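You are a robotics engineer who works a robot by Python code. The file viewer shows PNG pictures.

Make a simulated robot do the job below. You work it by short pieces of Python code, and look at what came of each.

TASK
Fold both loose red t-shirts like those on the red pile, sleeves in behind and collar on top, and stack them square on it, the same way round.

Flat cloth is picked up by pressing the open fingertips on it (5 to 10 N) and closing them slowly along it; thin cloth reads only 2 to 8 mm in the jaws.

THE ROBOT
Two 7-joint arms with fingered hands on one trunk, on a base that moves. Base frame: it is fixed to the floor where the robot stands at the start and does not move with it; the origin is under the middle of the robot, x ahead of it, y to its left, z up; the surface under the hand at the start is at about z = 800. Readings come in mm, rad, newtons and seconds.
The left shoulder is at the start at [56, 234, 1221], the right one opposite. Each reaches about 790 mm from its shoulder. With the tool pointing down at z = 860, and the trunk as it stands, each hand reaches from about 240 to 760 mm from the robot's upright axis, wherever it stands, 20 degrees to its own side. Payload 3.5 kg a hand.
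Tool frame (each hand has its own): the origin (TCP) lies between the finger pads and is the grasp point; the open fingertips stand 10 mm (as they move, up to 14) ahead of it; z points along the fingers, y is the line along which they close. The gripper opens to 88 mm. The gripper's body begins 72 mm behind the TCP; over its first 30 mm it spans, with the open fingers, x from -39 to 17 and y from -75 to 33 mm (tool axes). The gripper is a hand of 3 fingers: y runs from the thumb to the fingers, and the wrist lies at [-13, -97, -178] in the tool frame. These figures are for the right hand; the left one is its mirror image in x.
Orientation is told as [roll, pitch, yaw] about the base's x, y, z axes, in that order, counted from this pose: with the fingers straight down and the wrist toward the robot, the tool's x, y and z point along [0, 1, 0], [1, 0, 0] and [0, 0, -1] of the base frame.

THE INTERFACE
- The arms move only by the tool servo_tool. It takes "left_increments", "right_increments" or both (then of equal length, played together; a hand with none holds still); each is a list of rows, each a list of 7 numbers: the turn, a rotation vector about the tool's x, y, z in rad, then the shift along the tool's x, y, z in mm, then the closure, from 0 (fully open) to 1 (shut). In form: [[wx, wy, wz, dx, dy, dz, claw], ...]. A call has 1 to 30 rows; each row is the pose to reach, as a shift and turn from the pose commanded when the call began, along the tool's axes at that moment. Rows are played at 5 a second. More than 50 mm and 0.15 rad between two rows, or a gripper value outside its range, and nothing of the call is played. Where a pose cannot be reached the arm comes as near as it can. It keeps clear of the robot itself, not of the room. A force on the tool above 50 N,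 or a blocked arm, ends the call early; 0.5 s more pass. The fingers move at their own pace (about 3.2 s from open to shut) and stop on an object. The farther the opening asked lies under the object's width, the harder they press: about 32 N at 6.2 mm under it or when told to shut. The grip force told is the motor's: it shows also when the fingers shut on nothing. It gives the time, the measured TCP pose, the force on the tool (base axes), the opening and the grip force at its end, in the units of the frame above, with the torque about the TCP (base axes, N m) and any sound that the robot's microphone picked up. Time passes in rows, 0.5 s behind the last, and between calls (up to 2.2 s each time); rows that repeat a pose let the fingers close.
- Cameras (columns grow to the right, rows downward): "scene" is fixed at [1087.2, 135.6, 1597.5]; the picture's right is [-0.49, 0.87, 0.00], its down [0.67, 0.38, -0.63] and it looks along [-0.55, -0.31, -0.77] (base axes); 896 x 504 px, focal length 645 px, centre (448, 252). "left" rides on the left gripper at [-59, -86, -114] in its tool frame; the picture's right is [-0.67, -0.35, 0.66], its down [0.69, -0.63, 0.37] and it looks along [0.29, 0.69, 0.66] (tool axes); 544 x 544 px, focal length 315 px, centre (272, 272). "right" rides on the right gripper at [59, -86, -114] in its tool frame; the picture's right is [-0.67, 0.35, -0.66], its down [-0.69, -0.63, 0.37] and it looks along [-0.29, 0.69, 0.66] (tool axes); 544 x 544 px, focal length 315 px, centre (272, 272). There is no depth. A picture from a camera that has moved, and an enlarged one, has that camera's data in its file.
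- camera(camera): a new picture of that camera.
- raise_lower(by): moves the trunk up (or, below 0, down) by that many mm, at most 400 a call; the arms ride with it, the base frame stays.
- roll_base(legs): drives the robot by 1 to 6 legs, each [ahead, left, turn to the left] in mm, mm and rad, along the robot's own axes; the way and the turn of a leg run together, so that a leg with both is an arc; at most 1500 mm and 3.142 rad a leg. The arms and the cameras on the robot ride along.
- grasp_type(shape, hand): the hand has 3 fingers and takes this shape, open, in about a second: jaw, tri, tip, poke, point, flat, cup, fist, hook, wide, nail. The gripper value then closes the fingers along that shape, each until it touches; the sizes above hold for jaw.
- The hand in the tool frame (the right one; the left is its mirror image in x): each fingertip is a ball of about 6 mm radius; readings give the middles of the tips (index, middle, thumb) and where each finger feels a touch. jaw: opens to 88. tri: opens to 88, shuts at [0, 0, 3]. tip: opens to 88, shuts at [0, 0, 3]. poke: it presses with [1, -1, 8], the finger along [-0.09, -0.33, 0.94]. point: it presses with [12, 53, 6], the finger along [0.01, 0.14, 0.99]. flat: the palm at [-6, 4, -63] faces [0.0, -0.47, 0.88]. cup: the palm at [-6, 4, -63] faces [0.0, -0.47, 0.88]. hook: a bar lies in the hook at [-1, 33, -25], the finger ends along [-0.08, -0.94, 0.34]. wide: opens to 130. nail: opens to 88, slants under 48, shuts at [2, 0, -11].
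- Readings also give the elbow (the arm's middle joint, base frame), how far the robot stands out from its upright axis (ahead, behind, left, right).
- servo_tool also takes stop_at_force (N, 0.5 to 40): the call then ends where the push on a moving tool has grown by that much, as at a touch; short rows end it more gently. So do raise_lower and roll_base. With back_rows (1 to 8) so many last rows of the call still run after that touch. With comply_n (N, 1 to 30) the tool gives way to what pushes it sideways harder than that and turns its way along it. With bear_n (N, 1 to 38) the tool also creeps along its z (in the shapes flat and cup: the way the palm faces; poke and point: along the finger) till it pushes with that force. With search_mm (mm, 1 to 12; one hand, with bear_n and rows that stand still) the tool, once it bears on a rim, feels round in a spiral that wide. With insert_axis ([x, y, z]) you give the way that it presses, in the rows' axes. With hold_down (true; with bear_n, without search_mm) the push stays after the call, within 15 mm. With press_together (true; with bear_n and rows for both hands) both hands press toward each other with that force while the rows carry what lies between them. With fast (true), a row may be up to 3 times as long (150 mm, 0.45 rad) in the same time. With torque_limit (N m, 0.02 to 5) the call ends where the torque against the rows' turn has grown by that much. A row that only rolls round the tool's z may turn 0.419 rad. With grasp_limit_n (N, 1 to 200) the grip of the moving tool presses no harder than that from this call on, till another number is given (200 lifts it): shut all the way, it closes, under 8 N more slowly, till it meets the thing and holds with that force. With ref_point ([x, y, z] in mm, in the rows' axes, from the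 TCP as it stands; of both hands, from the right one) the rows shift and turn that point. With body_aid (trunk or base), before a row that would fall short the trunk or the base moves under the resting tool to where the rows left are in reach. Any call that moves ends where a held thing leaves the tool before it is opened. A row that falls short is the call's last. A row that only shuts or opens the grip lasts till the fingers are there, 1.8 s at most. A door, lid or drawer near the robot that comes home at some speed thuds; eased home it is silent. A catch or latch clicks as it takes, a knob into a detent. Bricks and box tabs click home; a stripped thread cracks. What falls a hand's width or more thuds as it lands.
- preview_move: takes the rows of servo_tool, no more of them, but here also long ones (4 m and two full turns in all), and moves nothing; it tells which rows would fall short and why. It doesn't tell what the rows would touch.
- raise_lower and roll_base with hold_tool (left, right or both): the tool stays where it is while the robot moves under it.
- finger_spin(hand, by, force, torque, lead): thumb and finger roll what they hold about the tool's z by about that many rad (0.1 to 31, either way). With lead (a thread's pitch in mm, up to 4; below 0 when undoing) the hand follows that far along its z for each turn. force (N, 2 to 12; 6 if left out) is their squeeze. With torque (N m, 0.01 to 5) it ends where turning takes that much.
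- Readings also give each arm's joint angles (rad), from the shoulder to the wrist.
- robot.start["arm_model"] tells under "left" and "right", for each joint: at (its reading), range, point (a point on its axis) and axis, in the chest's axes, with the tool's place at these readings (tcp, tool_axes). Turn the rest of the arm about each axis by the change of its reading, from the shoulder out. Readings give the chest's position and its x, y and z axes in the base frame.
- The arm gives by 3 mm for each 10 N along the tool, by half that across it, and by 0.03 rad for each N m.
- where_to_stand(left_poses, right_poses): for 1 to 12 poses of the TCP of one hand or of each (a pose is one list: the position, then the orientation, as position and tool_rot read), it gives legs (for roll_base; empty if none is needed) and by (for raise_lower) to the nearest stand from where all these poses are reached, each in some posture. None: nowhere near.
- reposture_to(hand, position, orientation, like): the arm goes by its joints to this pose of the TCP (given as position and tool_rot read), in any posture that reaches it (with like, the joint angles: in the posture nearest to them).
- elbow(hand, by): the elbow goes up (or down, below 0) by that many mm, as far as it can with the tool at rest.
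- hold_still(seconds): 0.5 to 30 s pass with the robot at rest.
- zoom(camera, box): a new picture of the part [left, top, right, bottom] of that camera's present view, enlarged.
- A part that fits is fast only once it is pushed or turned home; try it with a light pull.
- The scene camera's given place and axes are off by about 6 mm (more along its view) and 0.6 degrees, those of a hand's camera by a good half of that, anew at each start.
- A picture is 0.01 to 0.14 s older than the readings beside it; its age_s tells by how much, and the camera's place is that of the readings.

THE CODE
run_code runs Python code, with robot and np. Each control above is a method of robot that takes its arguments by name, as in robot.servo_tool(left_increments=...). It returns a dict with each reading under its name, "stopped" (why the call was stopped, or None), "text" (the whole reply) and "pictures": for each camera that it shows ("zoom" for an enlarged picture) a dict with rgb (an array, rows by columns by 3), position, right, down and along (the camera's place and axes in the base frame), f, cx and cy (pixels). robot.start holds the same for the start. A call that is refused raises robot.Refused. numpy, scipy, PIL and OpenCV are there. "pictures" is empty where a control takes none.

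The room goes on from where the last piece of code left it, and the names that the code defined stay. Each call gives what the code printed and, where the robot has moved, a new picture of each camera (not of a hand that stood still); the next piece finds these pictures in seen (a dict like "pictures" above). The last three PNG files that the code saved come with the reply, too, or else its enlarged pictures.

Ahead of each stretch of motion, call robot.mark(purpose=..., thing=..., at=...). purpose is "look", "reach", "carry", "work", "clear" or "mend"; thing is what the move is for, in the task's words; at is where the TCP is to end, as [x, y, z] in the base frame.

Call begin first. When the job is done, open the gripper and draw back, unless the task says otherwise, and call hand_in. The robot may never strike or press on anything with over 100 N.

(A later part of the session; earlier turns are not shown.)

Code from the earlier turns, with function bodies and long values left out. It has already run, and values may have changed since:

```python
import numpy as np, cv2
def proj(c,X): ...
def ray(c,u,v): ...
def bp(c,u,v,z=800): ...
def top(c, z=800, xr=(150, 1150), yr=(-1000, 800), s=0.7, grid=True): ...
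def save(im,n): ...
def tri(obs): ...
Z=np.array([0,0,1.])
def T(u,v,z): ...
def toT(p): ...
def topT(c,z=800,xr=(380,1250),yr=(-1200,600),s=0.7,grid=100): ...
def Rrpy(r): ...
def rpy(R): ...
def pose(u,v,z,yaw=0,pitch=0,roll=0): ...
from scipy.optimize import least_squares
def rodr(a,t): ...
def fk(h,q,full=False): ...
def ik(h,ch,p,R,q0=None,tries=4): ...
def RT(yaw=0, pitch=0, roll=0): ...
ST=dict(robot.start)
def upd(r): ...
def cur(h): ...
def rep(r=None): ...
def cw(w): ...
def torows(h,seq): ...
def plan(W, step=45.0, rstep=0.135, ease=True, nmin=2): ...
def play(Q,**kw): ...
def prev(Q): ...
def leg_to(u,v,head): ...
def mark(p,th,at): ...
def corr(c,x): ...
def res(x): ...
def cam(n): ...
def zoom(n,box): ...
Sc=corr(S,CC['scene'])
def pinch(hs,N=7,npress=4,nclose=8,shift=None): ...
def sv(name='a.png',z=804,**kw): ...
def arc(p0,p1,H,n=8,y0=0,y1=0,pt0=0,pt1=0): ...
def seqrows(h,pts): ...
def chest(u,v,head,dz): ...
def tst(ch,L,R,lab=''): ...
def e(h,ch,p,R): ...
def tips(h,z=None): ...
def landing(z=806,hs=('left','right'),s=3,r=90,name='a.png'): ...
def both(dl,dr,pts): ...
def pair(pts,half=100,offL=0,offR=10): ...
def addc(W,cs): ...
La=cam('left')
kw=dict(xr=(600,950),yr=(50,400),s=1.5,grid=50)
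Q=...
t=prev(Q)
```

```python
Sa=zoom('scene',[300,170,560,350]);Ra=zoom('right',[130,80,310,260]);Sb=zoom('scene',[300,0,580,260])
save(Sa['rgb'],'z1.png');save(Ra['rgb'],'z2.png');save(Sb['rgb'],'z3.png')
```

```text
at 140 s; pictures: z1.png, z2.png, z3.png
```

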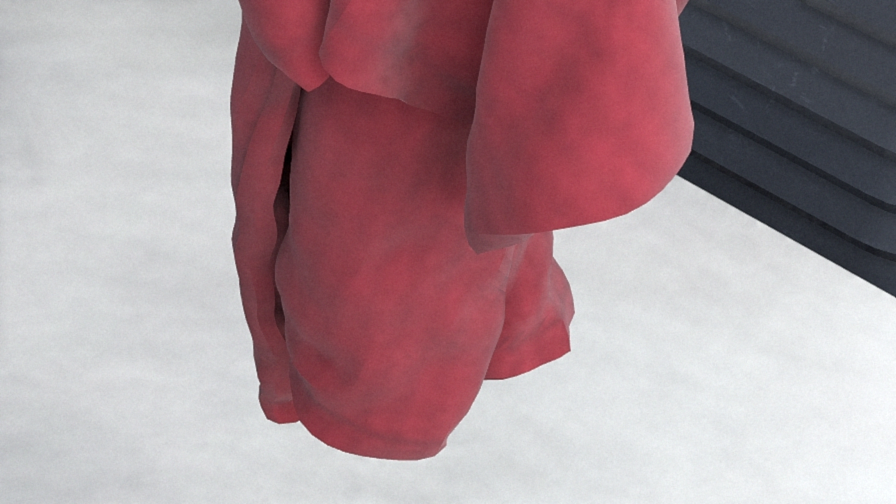

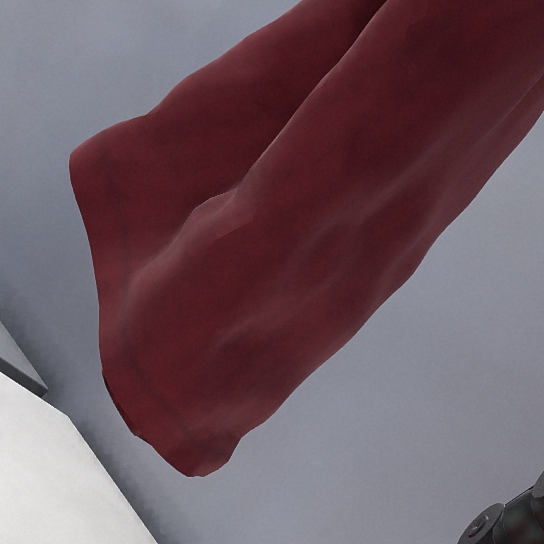

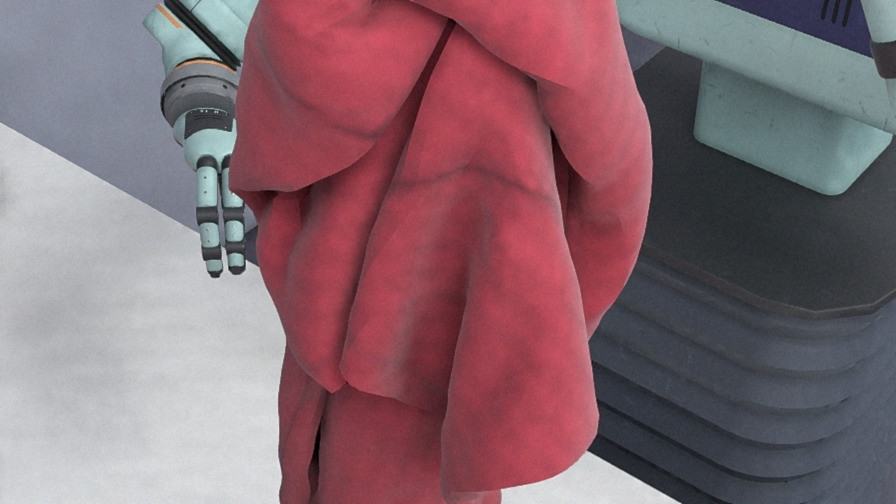

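```python
mark('reach','crumpled red t-shirt',(740,-100,1150))
Q=plan({'right':[((740,-260,1170),RT(70,-45),None)]},step=40);t=prev(Q)
if 'every row' in t: play(Q);rep()
def upright(c,f=None,size=(700,800),center=None):
    # re-project a picture to a level camera looking at 'center'
    p=np.array(c['position']);a=np.array(c['along']) if center is None else T(*center)-p;a=a/np.linalg.norm(a)
    r=np.cross(a,Z);r/=np.linalg.norm(r);d=np.cross(a,r);f=f or c['f']*1.5;W,H=size
    n=dict(position=p,right=r,down=d,along=a,f=f,cx=W/2,cy=H/2)
    x,y=np.meshgrid(np.arange(W)+.5,np.arange(H)+.5);D=a+((x-W/2)/f)[...,None]*r+((y-H/2)/f)[...,None]*d
    uv,z=proj(c,p+D*100);uv[z<=1]=-10
    n['rgb']=cv2.remap(np.ascontiguousarray(c['rgb']),uv[...,0].astype(np.float32)-.5,uv[...,1].astype(np.float32)-.5,cv2.INTER_CUBIC);return n
def gam(im,g=.7): return (255*(im/255.)**g).astype(np.uint8)
Ru=upright(cam('right'),f=600,center=(730,30,1190));save(gam(Ru['rgb']),'a.png')
```

```text
7 rows: every row is in reach
right fingertips at the last pose, as now bent (base frame): [[701.0, -339.0, 1194.0], [714.0, -346.0, 1194.0], [682.0, -386.0, 1143.0]]
left: T[ 717.2   29.7 1400. ] rpy[  0.5 -65.3 -20.3] F[-0.2  0.5  0.1] w2.6 g32.4 q[ 1.16  0.51 -0.27  2.16  0.63 -1.52  1.1 ] el[ 523.  281. 1156.]
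right: T[ 738.9 -259.2 1170.9] rpy[ -0.1 -45.3  70.6] F[-0.2 -0.2  1.7] w59.3 g0.1 q[ 0.73  0.89 -0.12  1.47  2.5  -1.35 -0.59] el[ 422. -482. 1115.]
base T[200.1 -37.7] head 0.0 chest z 1235.7 t 141.8 stopped: None
at 142 s; pictures: scene, right, a.png
```

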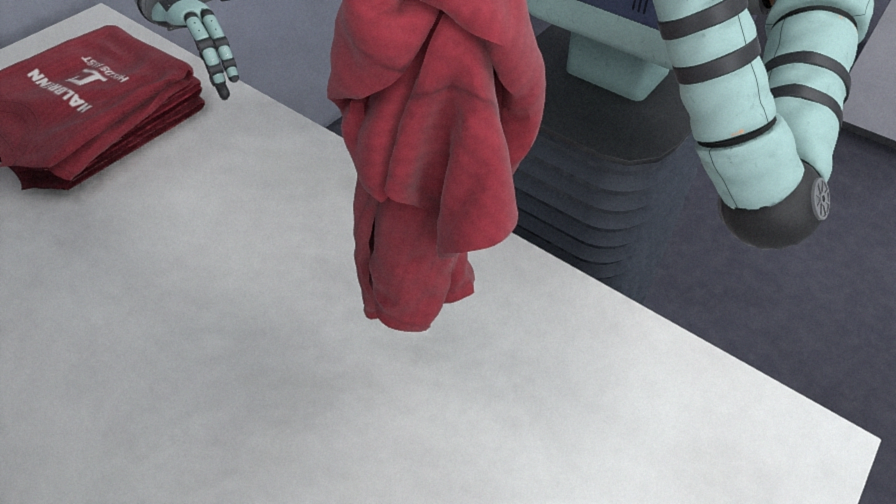

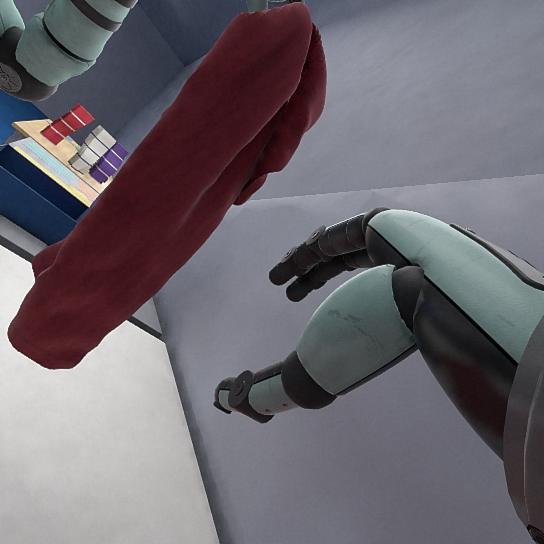

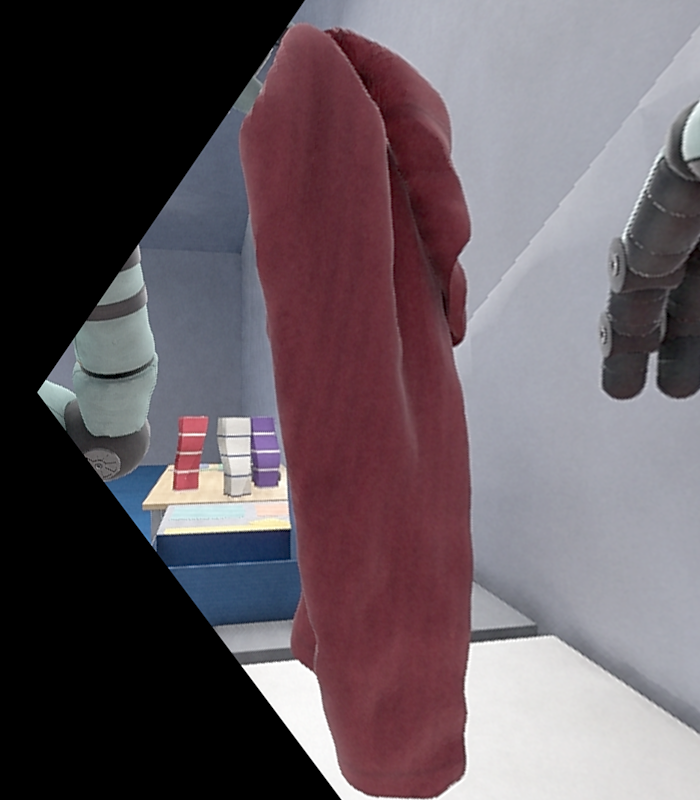

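```python
Sa=zoom('scene',[330,220,510,340]);Ra=zoom('right',[0,230,150,380])
Ru2=upright(Ra,f=1400,size=(700,600),center=(720,20,990))
save(gam(Sa['rgb']),'z1.png');save(gam(Ru2['rgb'],.6),'z2.png')
Sf=cam('scene')
for n,o in dict(a=[(Sf,474,292),(Ru,293,655)],b=[(Sf,474,292),(Ru,312,668)],c=[(Sf,367,318),(Ru,462,780)],d=[(Sf,367,318),(Ru,345,790)],cuff=[(Sf,442,255),(Ru,458,345)]).items():
    X,e_=tri(o);print(n,toT(X).round(),e_)
```

```text
a [ 695.   53. 1006.] [array([ 1.4, -1.1]), array([2.5, 1.3])]
b [ 701.   50. 1001.] [array([-4.1,  3.3]), array([-7.6, -3.8])]
c [781. -42. 964.] [array([-0.7,  0.3]), array([-1.5, -0.5])]
d [743. -40. 952.] [array([ 22.5, -14.2]), array([53.2, 16.6])]
cuff [ 837.  110. 1241.] [array([-8.7,  6.7]), array([-8.5, -3.4])]
at 143 s; pictures: z1.png, z2.png
```

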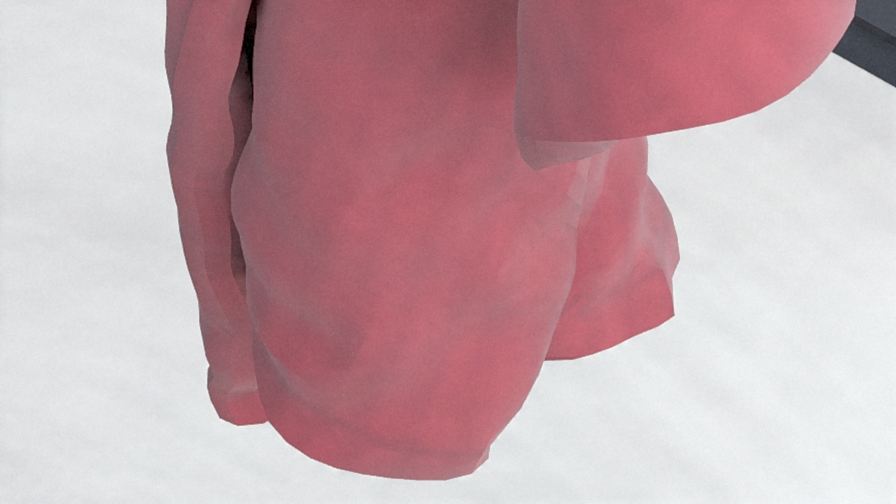

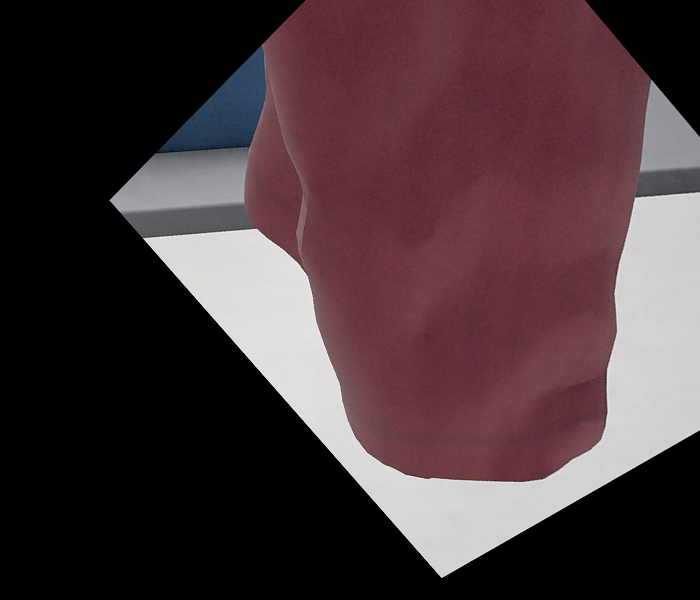

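```python
mark('work','crumpled red t-shirt',(570,-210,850))
Q=plan({'left':[((775,130,1340),RT(-20,-60),None),((775,140,1240),RT(-20,-52),None),((700,20,1090),RT(-25,-40),None),((620,-120,940),RT(-30,-25),None),((570,-210,850),RT(-30,-20),None)],
        'right':[((700,-360,1140),RT(55,-38),None),((660,-430,1100),RT(45,-30),None),((630,-480,1060),RT(35,-20),None),((620,-490,1030),RT(30,-10),None),((620,-490,1020),RT(30,-5),None)]},step=38);t=prev(Q)
if 'every row' in t:
    play(Q);rep();c=sv(xr=(400,1100),yr=(-500,400),s=1.2,grid=50,z=820)
```

```text
23 rows: every row is in reach
left fingertips at the last pose, as now bent (base frame): [[537.0, -303.0, 850.0], [544.0, -291.0, 849.0], [526.0, -294.0, 848.0]]
right fingertips at the last pose, as now bent (base frame): [[572.0, -559.0, 1021.0], [577.0, -573.0, 1021.0], [507.0, -589.0, 1015.0]]
left: T[ 569.4 -210.4  850.4] rpy[  0.1 -19.9 -30.3] F[-2.4  0.6  2.2] w1.2 g32.4 q[ 0.5  -0.04 -1.14  1.55 -0.04 -1.24  1.29] el[363. 154. 966.]
right: T[ 619.1 -490.7 1020.7] rpy[-0.1 -4.7 29.8] F[0.9 0.1 1.4] w59.3 g0.1 q[-0.08  1.43  0.12  1.79  2.   -1.06 -0.16] el[ 240. -575. 1193.]
base T[200.1 -37.7] head 0.0 chest z 1235.8 t 149.0 stopped: None
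at 149 s; pictures: scene, right, left, a.png
```

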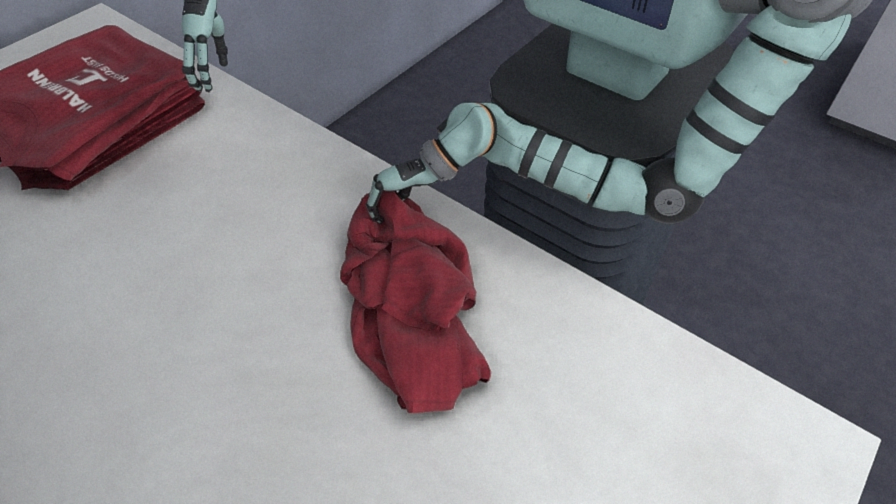

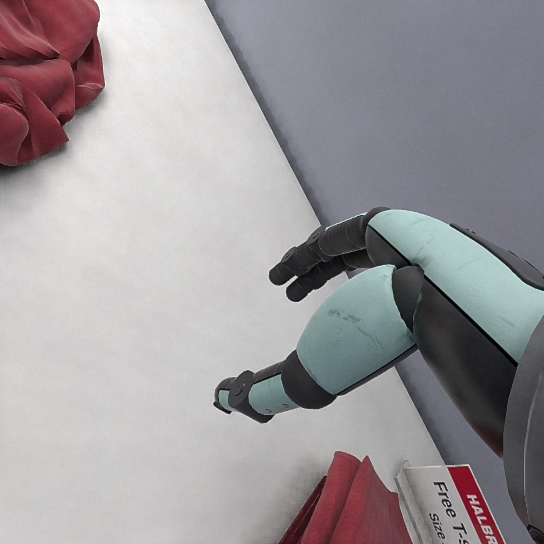

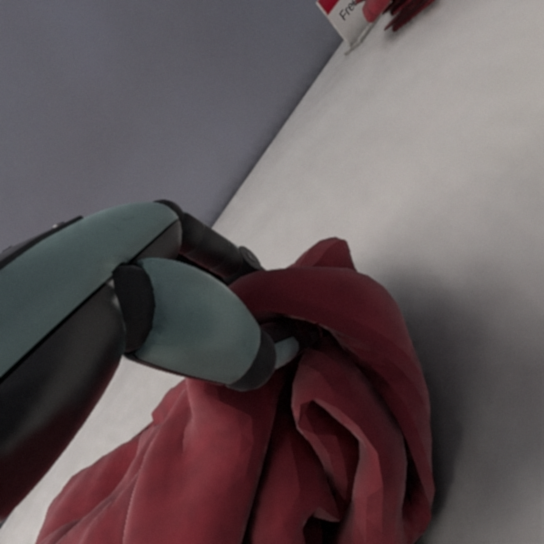

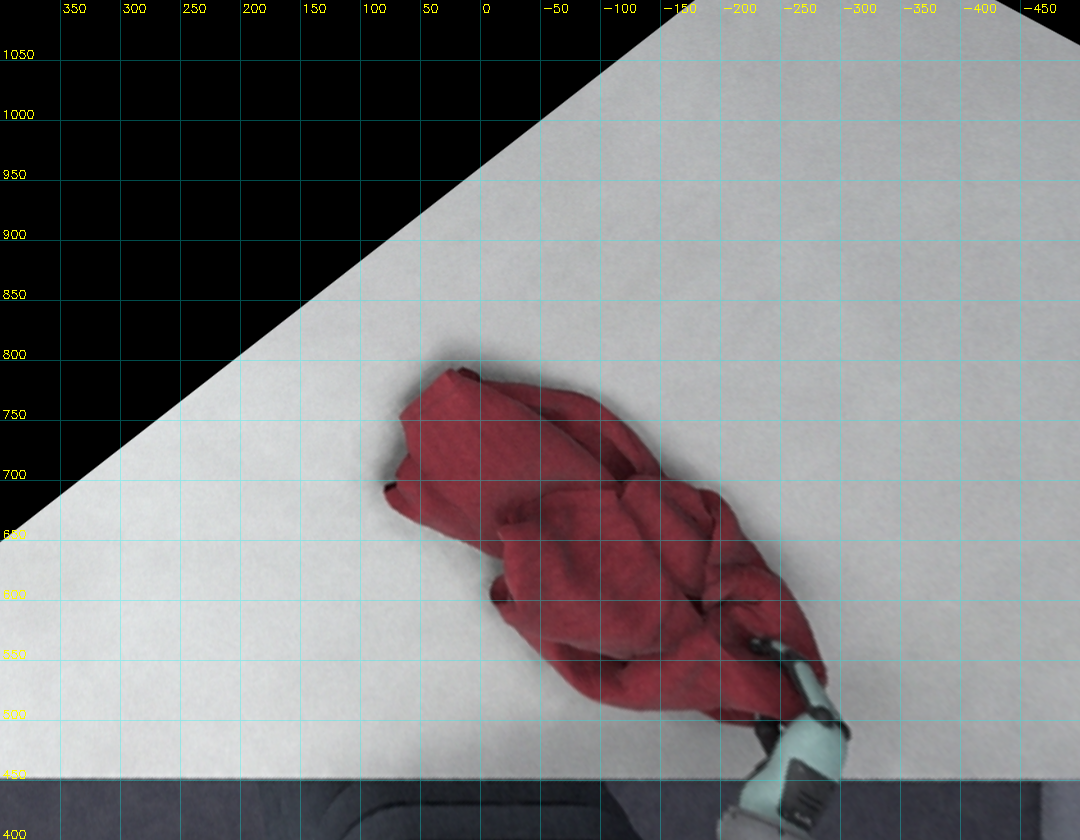

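```python
Za=zoom('scene',[320,225,500,345]);Zb=zoom('scene',[330,310,510,425]);save(gam(Za['rgb'],.85),'z1.png');save(gam(Zb['rgb'],.85),'z2.png')
Zc=zoom('right',[0,0,170,170]);save(gam(Zc['rgb'],.8),'z3.png')
```

```text
at 150 s; pictures: z1.png, z2.png, z3.png
```

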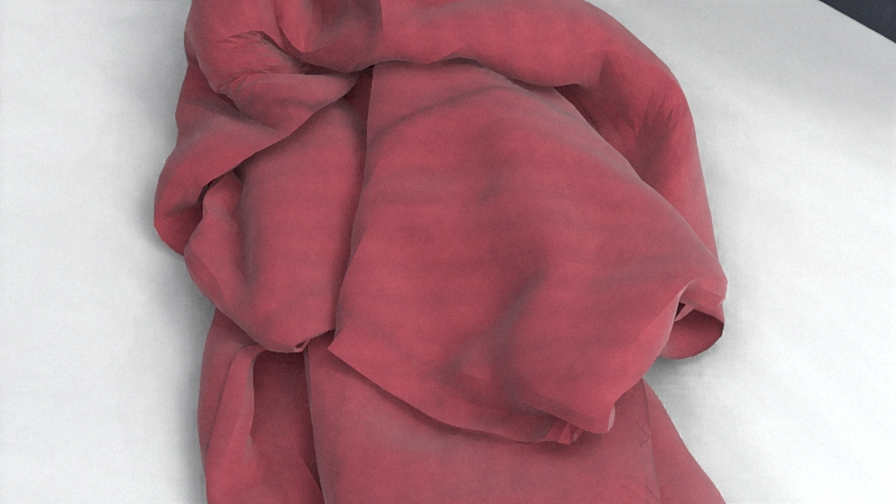

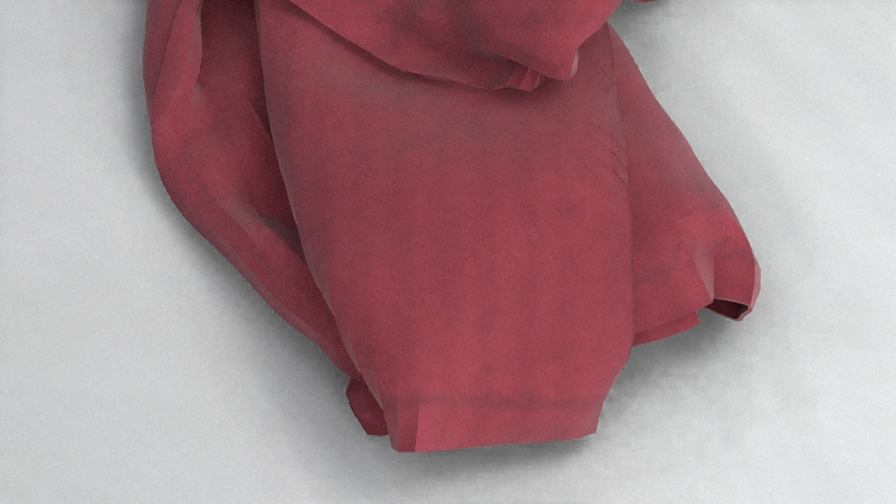

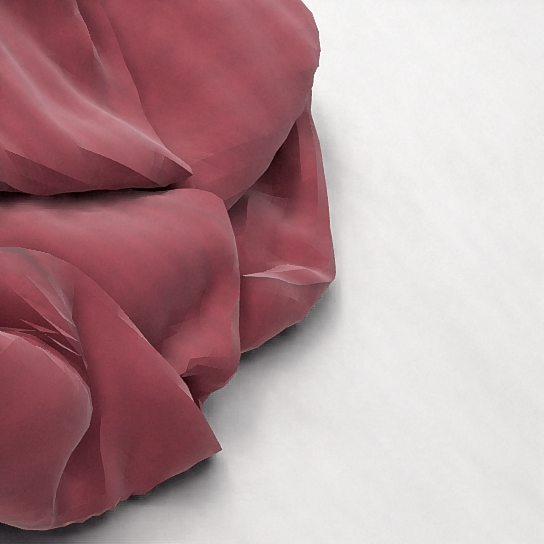

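```python
mark('reach','crumpled red t-shirt',(680,-10,880))
p,R=cur('left');play({'left':[(p,R,cw(10)),(p+[0,0,2],R,cw(20)),(p+[0,0,5],R,cw(30)),(p+[0,0,10],R,cw(38)),(p+[0,0,25],R,cw(44))]})
Q=plan({'left':[((560,-195,960),RT(-30,-15),cw(54)),((620,-60,1000),RT(-40,-5),None),((670,-10,985),RT(-50,0),None)]},step=40);t=prev(Q)
if 'every row' in t: play(Q);rep()
Lb=cam('left');save(gam(zoom('left',[244,244,544,544])['rgb'],.8),'z1.png')
```

```text
10 rows: every row is in reach
left fingertips at the last pose, as now bent (base frame): [[671.0, -135.0, 982.0], [683.0, -127.0, 981.0], [645.0, -83.0, 983.0]]
left: T[669.2  -9.7 985. ] rpy[ -0.1   0.1 -50. ] F[-1.7 -1.8  0.6] w52.3 g0.0 q[ 0.85  0.54 -0.71  1.84  1.33 -1.58  0.69] el[ 471.  305. 1072.]
right: T[ 619.  -490.8 1020.7] rpy[-0.1 -4.7 29.8] F[ 0.5 -0.4  0.9] w59.3 g0.3 q[-0.09  1.43  0.12  1.78  2.01 -1.06 -0.17] el[ 240. -575. 1193.]
base T[200.1 -37.7] head 0.0 chest z 1236.2 t 154.5 stopped: None
at 154 s; pictures: scene, left, z1.png
```

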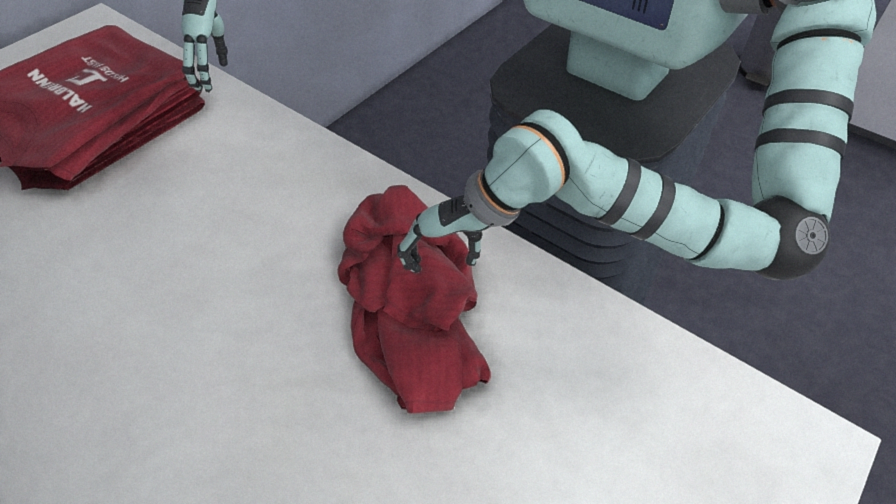

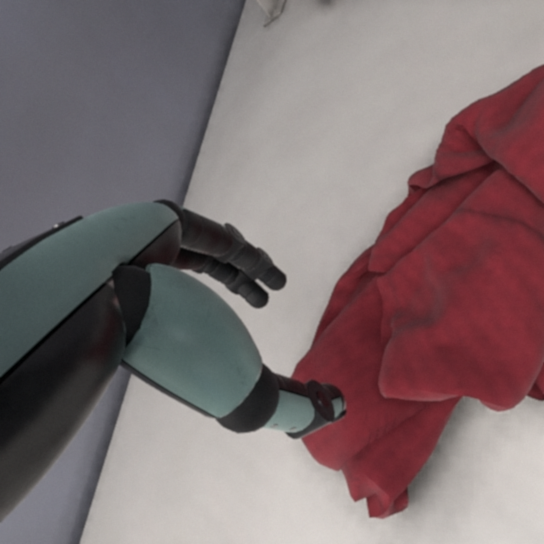

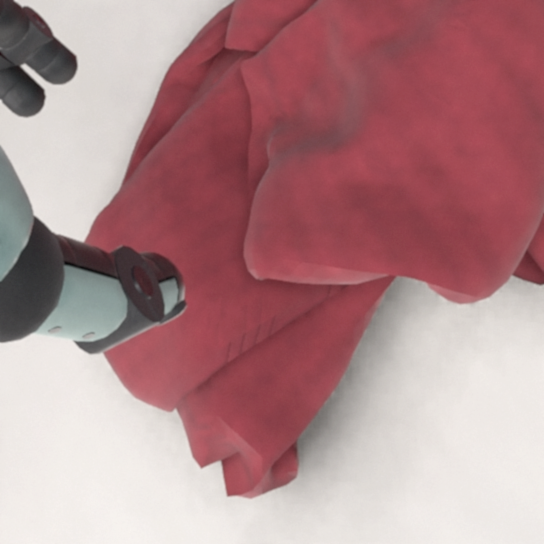

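```python
Za=zoom('scene',[350,255,500,355]);save(gam(Za['rgb'],.85),'z1.png');Sf=cam('scene')
for n,o in dict(A=[(Sf,446,327),(Lb,384,395)],B=[(Sf,379,308),(Lb,377,277)],C=[(Sf,474,295),(Lb,500,409)],mid=[(Sf,462,305),(Lb,462,397)],hemtip=[(Sf,485,382),(Lb,370,517)]).items():
    X,e_=tri(o);print(n,toT(X).round(),e_)
```

```text
A [679.   2. 861.] [array([2.5, 1. ]), array([-1.9, -5.3])]
B [ 700. -103.  834.] [array([2.4, 2. ]), array([-1.1, -4.6])]
C [611.   0. 860.] [array([3. , 0.7]), array([-4.6, -7.8])]
mid [631.  -5. 854.] [array([3.3, 1. ]), array([-4. , -7.8])]
hemtip [699.  85. 832.] [array([3.4, 0.4]), array([-2.7, -7.6])]
at 154 s; pictures: z1.png
```

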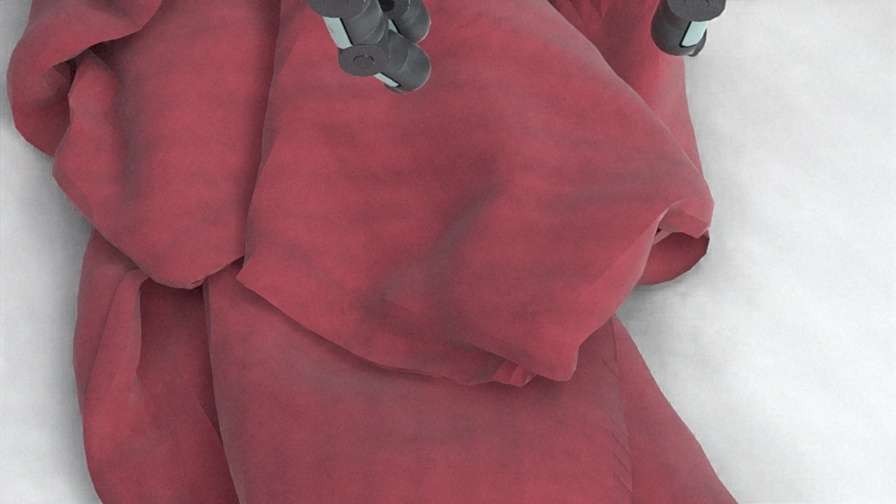

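```python
mark('reach','crumpled red t-shirt',(671,-14,848))
play(plan({'left':[((671,-13,900),RT(-30,0),cw(72)),((671,-14,848),RT(-27,0),None)]},step=35))
p,R=cur('left');play({'left':[(p,R,cw(w)) for w in (60,50,40,30,20,10,0,0,0)]});rep()
if ST['left_width']>.8:
    mark('work','crumpled red t-shirt',(700,30,1650))
    play(plan({'left':[((680,0,980),RT(-25,-10),None)]},step=35));rep()
save(gam(zoom('scene',[320,180,560,360])['rgb'],.85),'z1.png')
```

```text
left: T[671.4 -14.5 847.7] rpy[ -0.1   0.  -27.1] F[-0.1  1.7  1.5] w6.7 g32.0 q[ 0.63  0.37 -0.83  1.66  0.74 -1.38  0.96] el[ 419.  273. 1005.]
right: T[ 619.2 -490.7 1020.7] rpy[-0.1 -4.7 29.8] F[ 0.5 -0.3  0.9] w59.3 g0.1 q[-0.08  1.43  0.12  1.78  2.01 -1.06 -0.17] el[ 241. -575. 1193.]
base T[200.1 -37.7] head 0.0 chest z 1236.0 t 159.6 stopped: None
left: T[6.795e+02 4.000e-01 9.800e+02] rpy[  0.3 -10.1 -24.7] F[ 0.2 -0.3 -1.5] w2.9 g31.8 q[ 0.67  0.44 -0.66  1.99  0.84 -1.66  1.1 ] el[ 434.  291. 1023.]
right: T[ 619.2 -490.7 1020.7] rpy[-0.1 -4.7 29.8] F[ 0.6 -0.4  0.9] w59.3 g0.2 q[-0.08  1.43  0.12  1.78  2.01 -1.06 -0.17] el[ 241. -575. 1193.]
base T[200.1 -37.7] head 0.0 chest z 1236.0 t 161.2 stopped: None
at 162 s; pictures: scene, left, z1.png
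```

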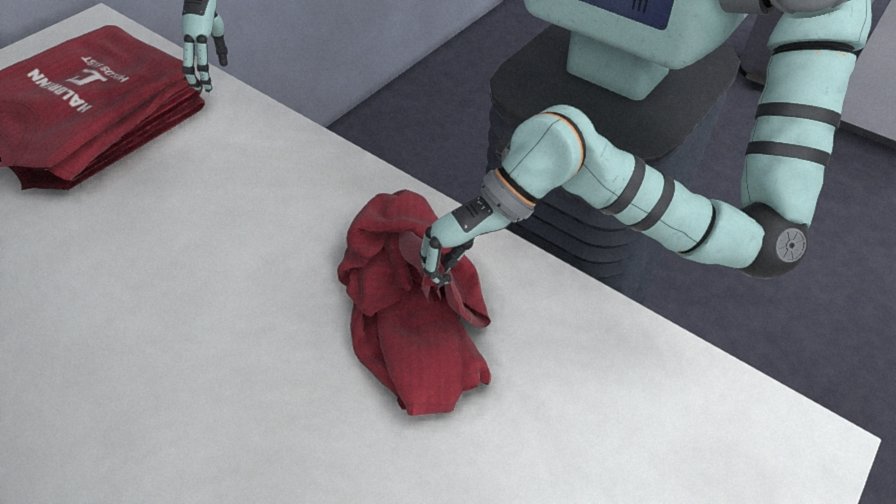

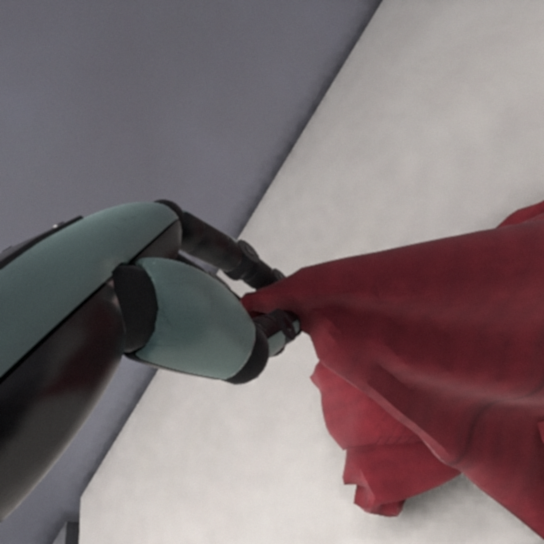

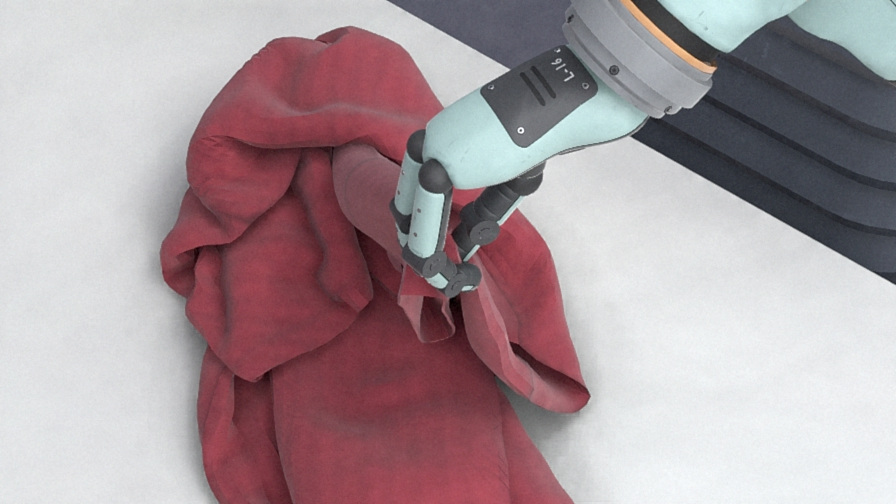

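```python
Q=plan({'left':[((690,-20,1200),RT(-25,-40),None),((705,-10,1450),RT(-25,-68),None),((715,0,1660),RT(-25,-85),None)],
        'right':[((625,-470,1030),RT(38,-15),None),((640,-420,1060),RT(48,-32),None),((650,-370,1090),RT(55,-45),None)]},step=36);t=prev(Q)
if 'every row' in t: play(Q);rep()
Ru=upright(cam('right'),f=450,center=(715,0,1150),size=(600,850));save(gam(Ru['rgb'],.6),'a.png')
```

```text
21 rows: every row is in reach
left fingertips at the last pose, as now bent (base frame): [[708.0, -112.0, 1674.0], [713.0, -94.0, 1662.0], [705.0, -103.0, 1663.0]]
right fingertips at the last pose, as now bent (base frame): [[603.0, -438.0, 1114.0], [614.0, -448.0, 1114.0], [572.0, -478.0, 1063.0]]
left: T[7.1420e+02 1.6000e+00 1.6604e+03] rpy[  0.  -85.  -25.4] F[-0.4  1.6 -0.8] w1.4 g32.3 q[ 1.72  0.49 -0.2   1.58  0.57 -1.11  0.9 ] el[ 541.  225. 1326.]
right: T[ 649.8 -369.6 1089.4] rpy[ -0.4 -44.9  55.2] F[ 0.1 -0.7  0.2] w59.3 g0.0 q[ 0.1   0.95  0.24  1.76  2.46 -1.2  -0.73] el[ 270. -524. 1067.]
base T[200.1 -37.7] head 0.0 chest z 1236.6 t 167.1 stopped: None
at 167 s; pictures: scene, right, left, a.png
```

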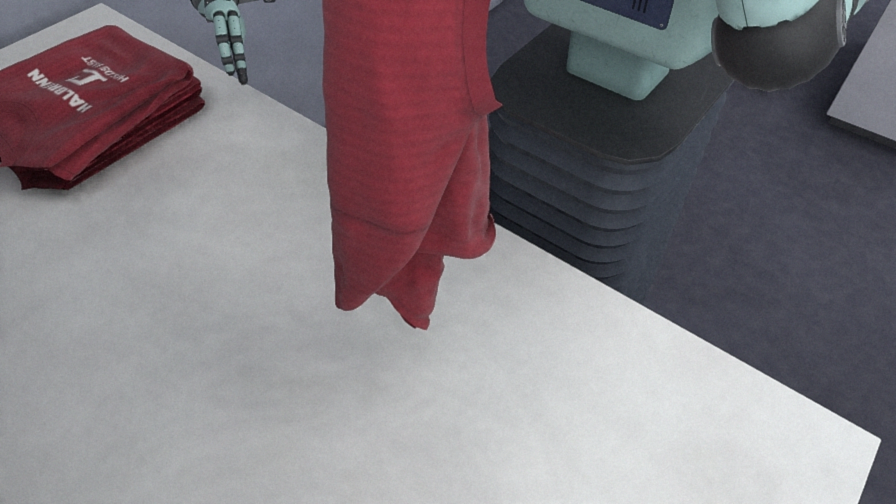

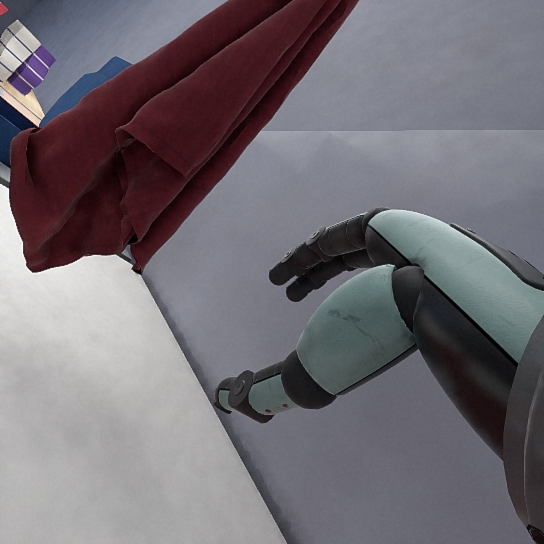

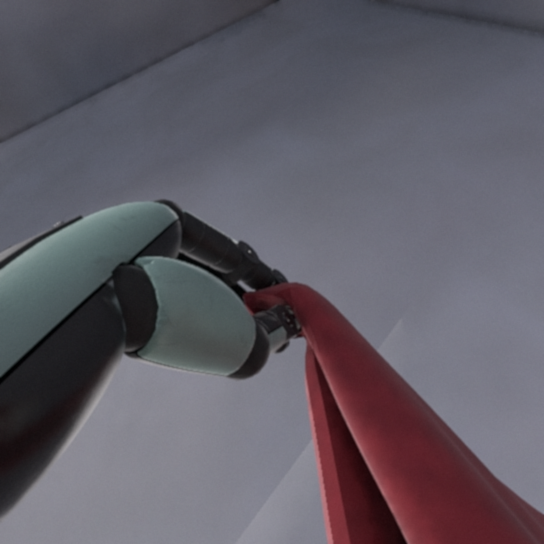

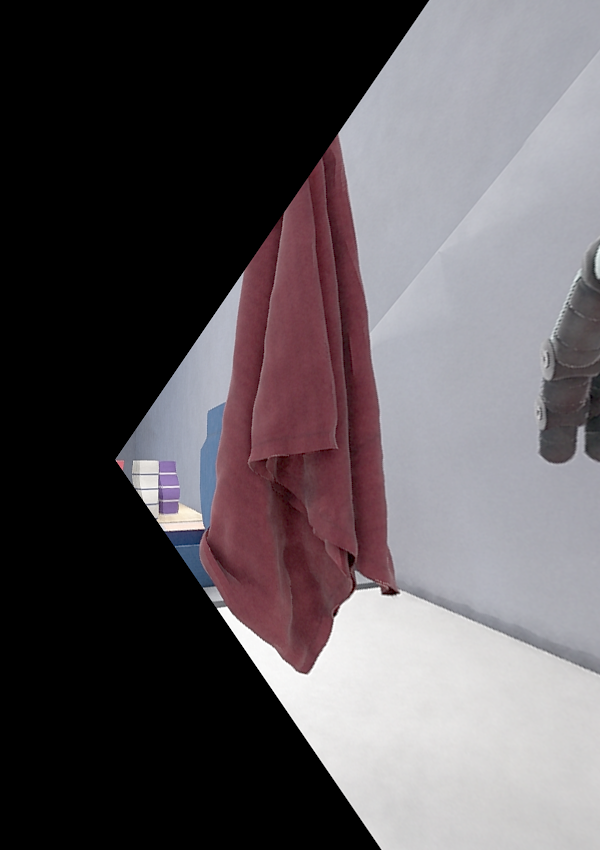

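```python
mark('reach','crumpled red t-shirt',(690,-70,1140))
Ru0=Ru
Q=plan({'left':[((700,0,1660),RT(-85,-80),None)],'right':[((690,-290,1130),RT(45,-10,55),cw(56))]},step=36,rstep=.11);t=prev(Q)
if 'every row' in t: play(Q);rep()
Ru=upright(cam('right'),f=450,center=(700,0,1130),size=(600,850));save(gam(Ru['rgb'],.6),'a.png')
```

```text
11 rows: every row is in reach
left fingertips at the last pose, as now bent (base frame): [[686.0, -110.0, 1674.0], [701.0, -105.0, 1662.0], [689.0, -101.0, 1664.0]]
right fingertips at the last pose, as now bent (base frame): [[664.0, -364.0, 1140.0], [671.0, -369.0, 1128.0], [610.0, -408.0, 1123.0]]
left: T[6.9990e+02 2.0000e-01 1.6596e+03] rpy[  0.9 -80.1 -85.7] F[-0.6  0.6  0.1] w1.2 g32.0 q[ 1.84  0.48  0.05  0.85  2.3  -1.18 -0.26] el[ 531.  220. 1360.]
right: T[ 689.9 -290.  1131.2] rpy[ 55.3 -10.   45.2] F[ 0.1 -0.5 -0.7] w56.4 g0.1 q[ 0.83  0.92 -0.26  1.2   2.8  -1.92  0.41] el[ 438. -481. 1137.]
base T[200.1 -37.7] head 0.0 chest z 1235.4 t 170.3 stopped: None
at 171 s; pictures: scene, right, left, a.png
```

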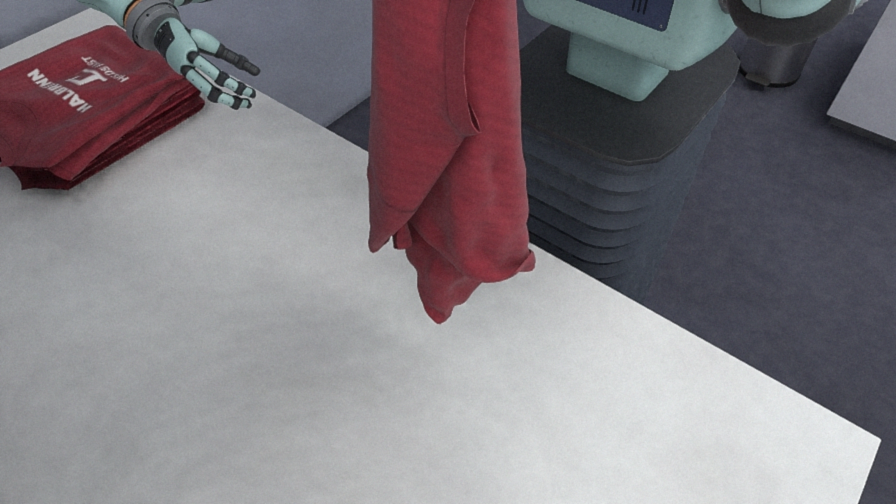

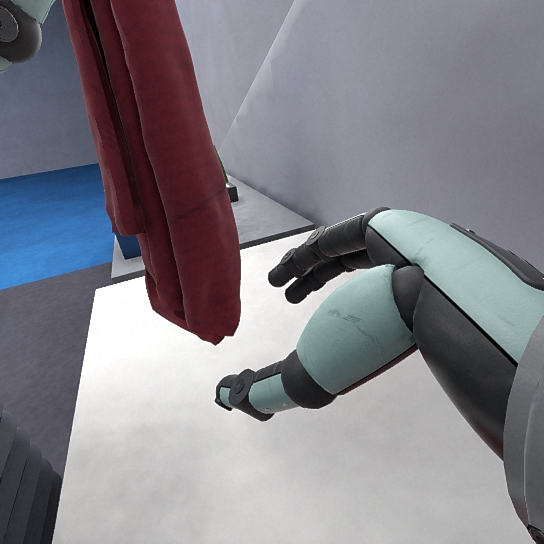

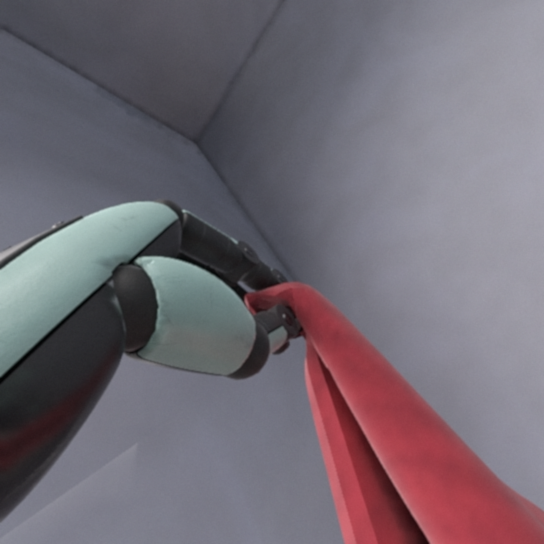

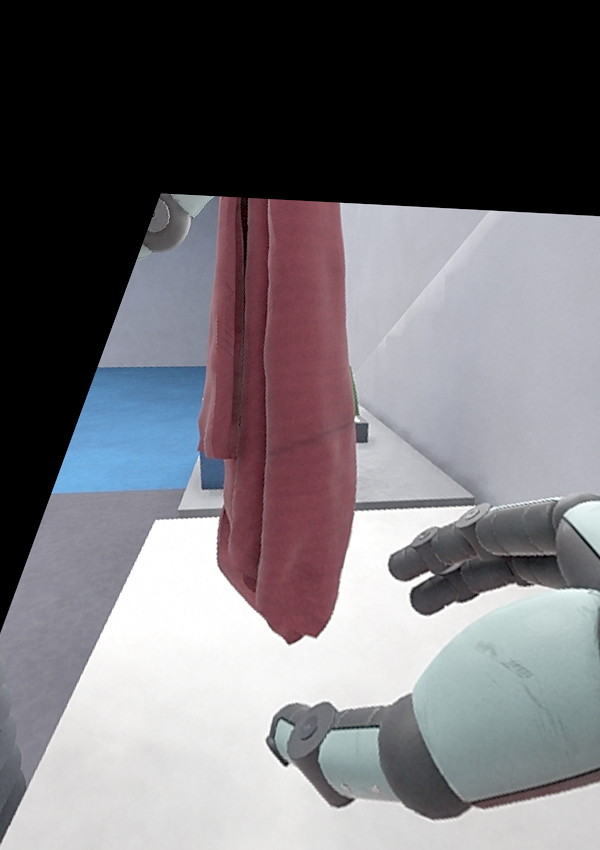

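```python
Rz1=zoom('right',[60,100,260,360]);Ru1=upright(Rz1,f=900,center=(670,-20,1100),size=(600,700));save(gam(Ru1['rgb'],.6),'a.png');Sf=cam('scene');save(Sf['rgb'],'z1.png');print(toT(Ru1['position']))
```

```text
[ 656.15562158 -409.97917138 1227.23269261]
at 172 s; pictures: a.png, z1.png
```

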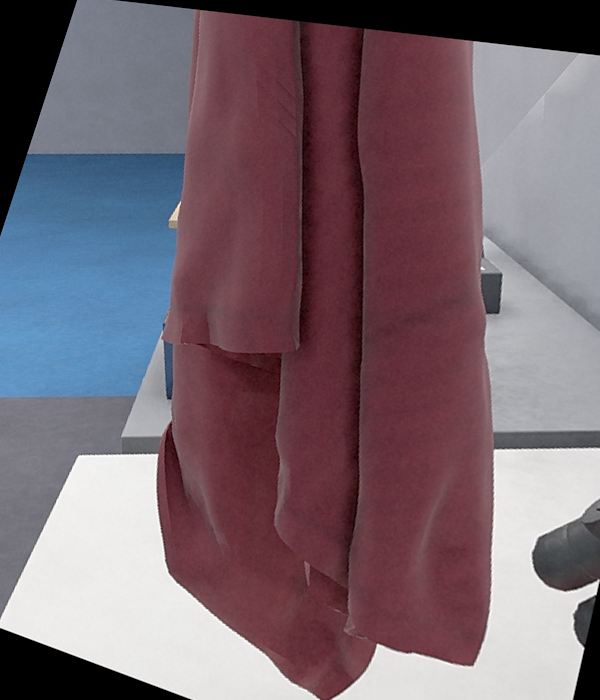

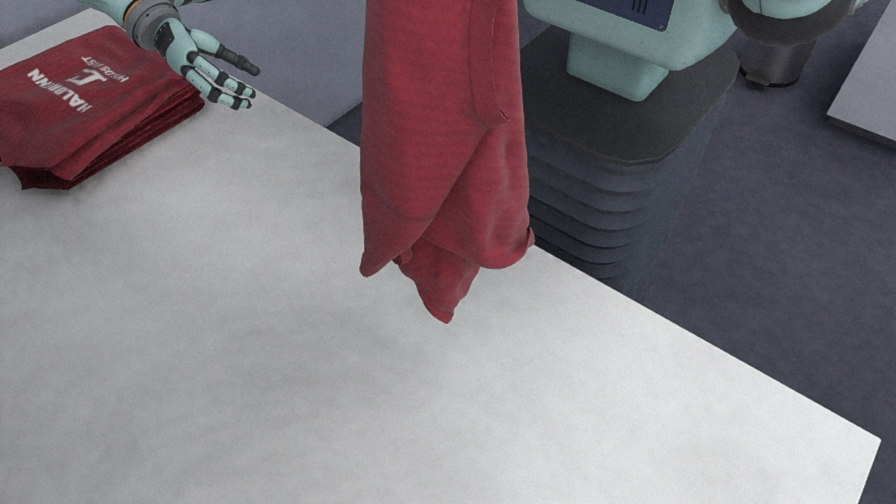

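```python
Rz2=zoom('right',[60,100,260,360]);Ru2=upright(Rz2,f=900,center=(670,-20,1100),size=(600,700));save(gam(Ru2['rgb'],.6),'a.png');Sf=cam('scene');save(Sf['rgb'],'z1.png')
```

```text
at 172 s; pictures: a.png, z1.png
```

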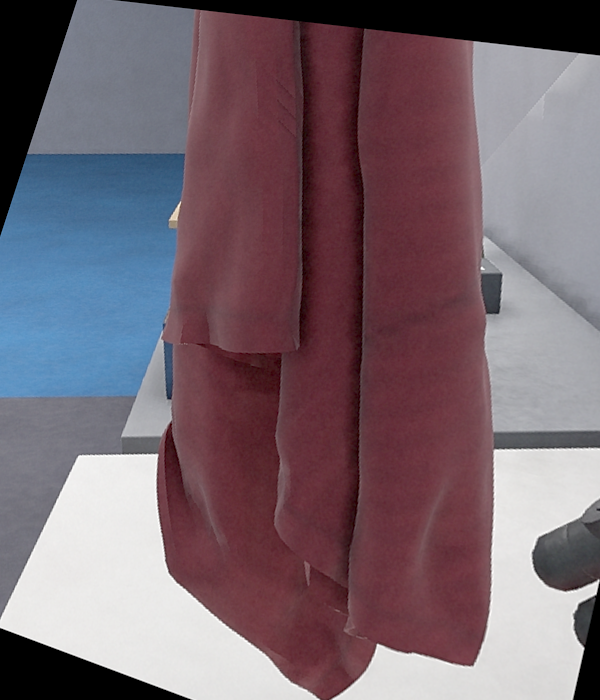

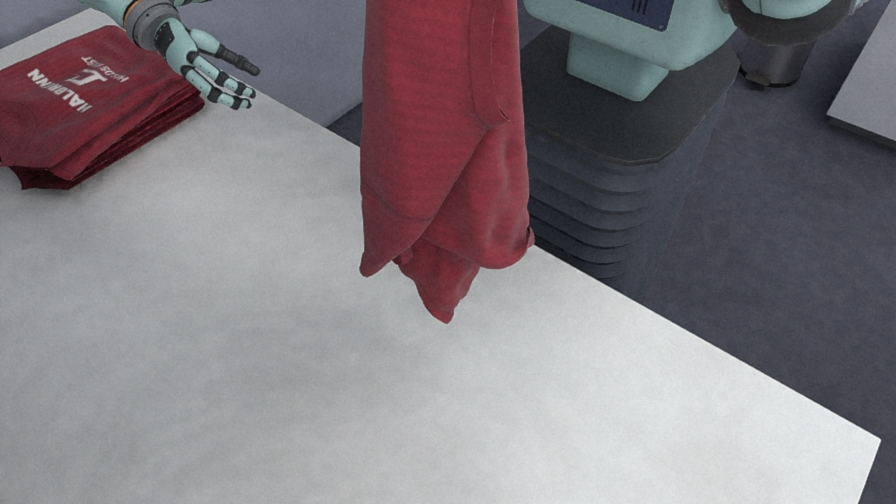

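```python
ax=[np.array([714,2.]),np.array([700,0.]),np.array([700,0.])]
tips_=[tri([(Sf,345,309),(Ru0,398,593)]),tri([(Sf,373,252),(Ru,316,637)]),tri([(Sf,366,275),(Ru1,472,665)])]
low=[tri([(Sf,425,329),(Ru0,305,674)]),tri([(Sf,439,323),(Ru,293,644)]),tri([(Sf,447,323),(Ru1,326,700)])]
ang=[]
for a,(X,e_),(Y,e2) in zip(ax,tips_,low):
    q=toT(X);d=q[:2]-a;ang.append(np.arctan2(d[1],d[0]));print(q.round(),np.hypot(*d).round(),np.degrees(ang[-1]).round(),e_,toT(Y).round())
def f(x):
    r=[]
    for a,th,c,uv in zip(ax,ang,(Ru0,Ru,Ru1),((338,447),(237,457),(298,350))):
        ph=x[1]+th-ang[0];p=T(a[0]+x[0]*np.cos(ph),a[1]+x[0]*np.sin(ph),x[2]);r+=list((proj(c,p)[0]-uv)/c['f']*400)
    return r
s_=least_squares(f,[60,-1,1130]);print(s_.x[0],np.degrees(s_.x[1]),s_.x[2],np.round(s_.fun,1))
for a,th in zip(ax,ang): ph=s_.x[1]+th-ang[0];print(np.round(a+s_.x[0]*np.array([np.cos(ph),np.sin(ph)])))
```

```text
[794. -64. 977.] 103.0 -40.0 [array([-1.2,  0.3]), array([-1.5, -0.1])] [715. -10. 891.]
[704. -97. 975.] 97.0 -87.0 [array([ 1.3, -0.8]), array([2.1, 1. ])] [694.  -0. 891.]
[741. -80. 974.] 90.0 -63.0 [array([-1.6,  1. ]), array([-5. , -2.2])] [686.   6. 886.]
83.89833420881868 -87.83084629649579 1119.9515733594706 [-1.   2.7 -2.8 -1.3  3.  -1. ]
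[717. -82.]
[640. -59.]
[670. -78.]
at 172 s; pictures: none, as the robot has not moved
```

```python
Q=plan({'right':[((672,-185,1138),RT(22,0,72),cw(52))]},step=10,rstep=.04);t=prev(Q)
if 'every row' in t: play(Q);rep()
Rz3=cam('right');Sf=cam('scene');Ru3=upright(Rz3,f=500,center=(680,-70,1120),size=(700,700));save(gam(Ru3['rgb'],.6),'a.png')
```

```text
14 rows: every row is in reach
right fingertips at the last pose, as now bent (base frame): [[670.0, -270.0, 1142.0], [671.0, -274.0, 1128.0], [603.0, -288.0, 1137.0]]
left: T[6.9990e+02 5.0000e-01 1.6596e+03] rpy[  0.7 -80.1 -85.4] F[-1.   0.8  0. ] w1.2 g31.8 q[ 1.84  0.48  0.05  0.85  2.3  -1.18 -0.26] el[ 531.  220. 1360.]
right: T[ 672.6 -184.6 1137.7] rpy[71.9 -0.2 21.8] F[ 0.1 -1.6  0.8] w51.8 g0.0 q[ 0.58  0.87 -0.23  1.74  2.3  -1.19  0.82] el[ 394. -484. 1084.]
base T[200.1 -37.7] head 0.0 chest z 1235.7 t 175.2 stopped: None
at 175 s; pictures: scene, right, a.png
```

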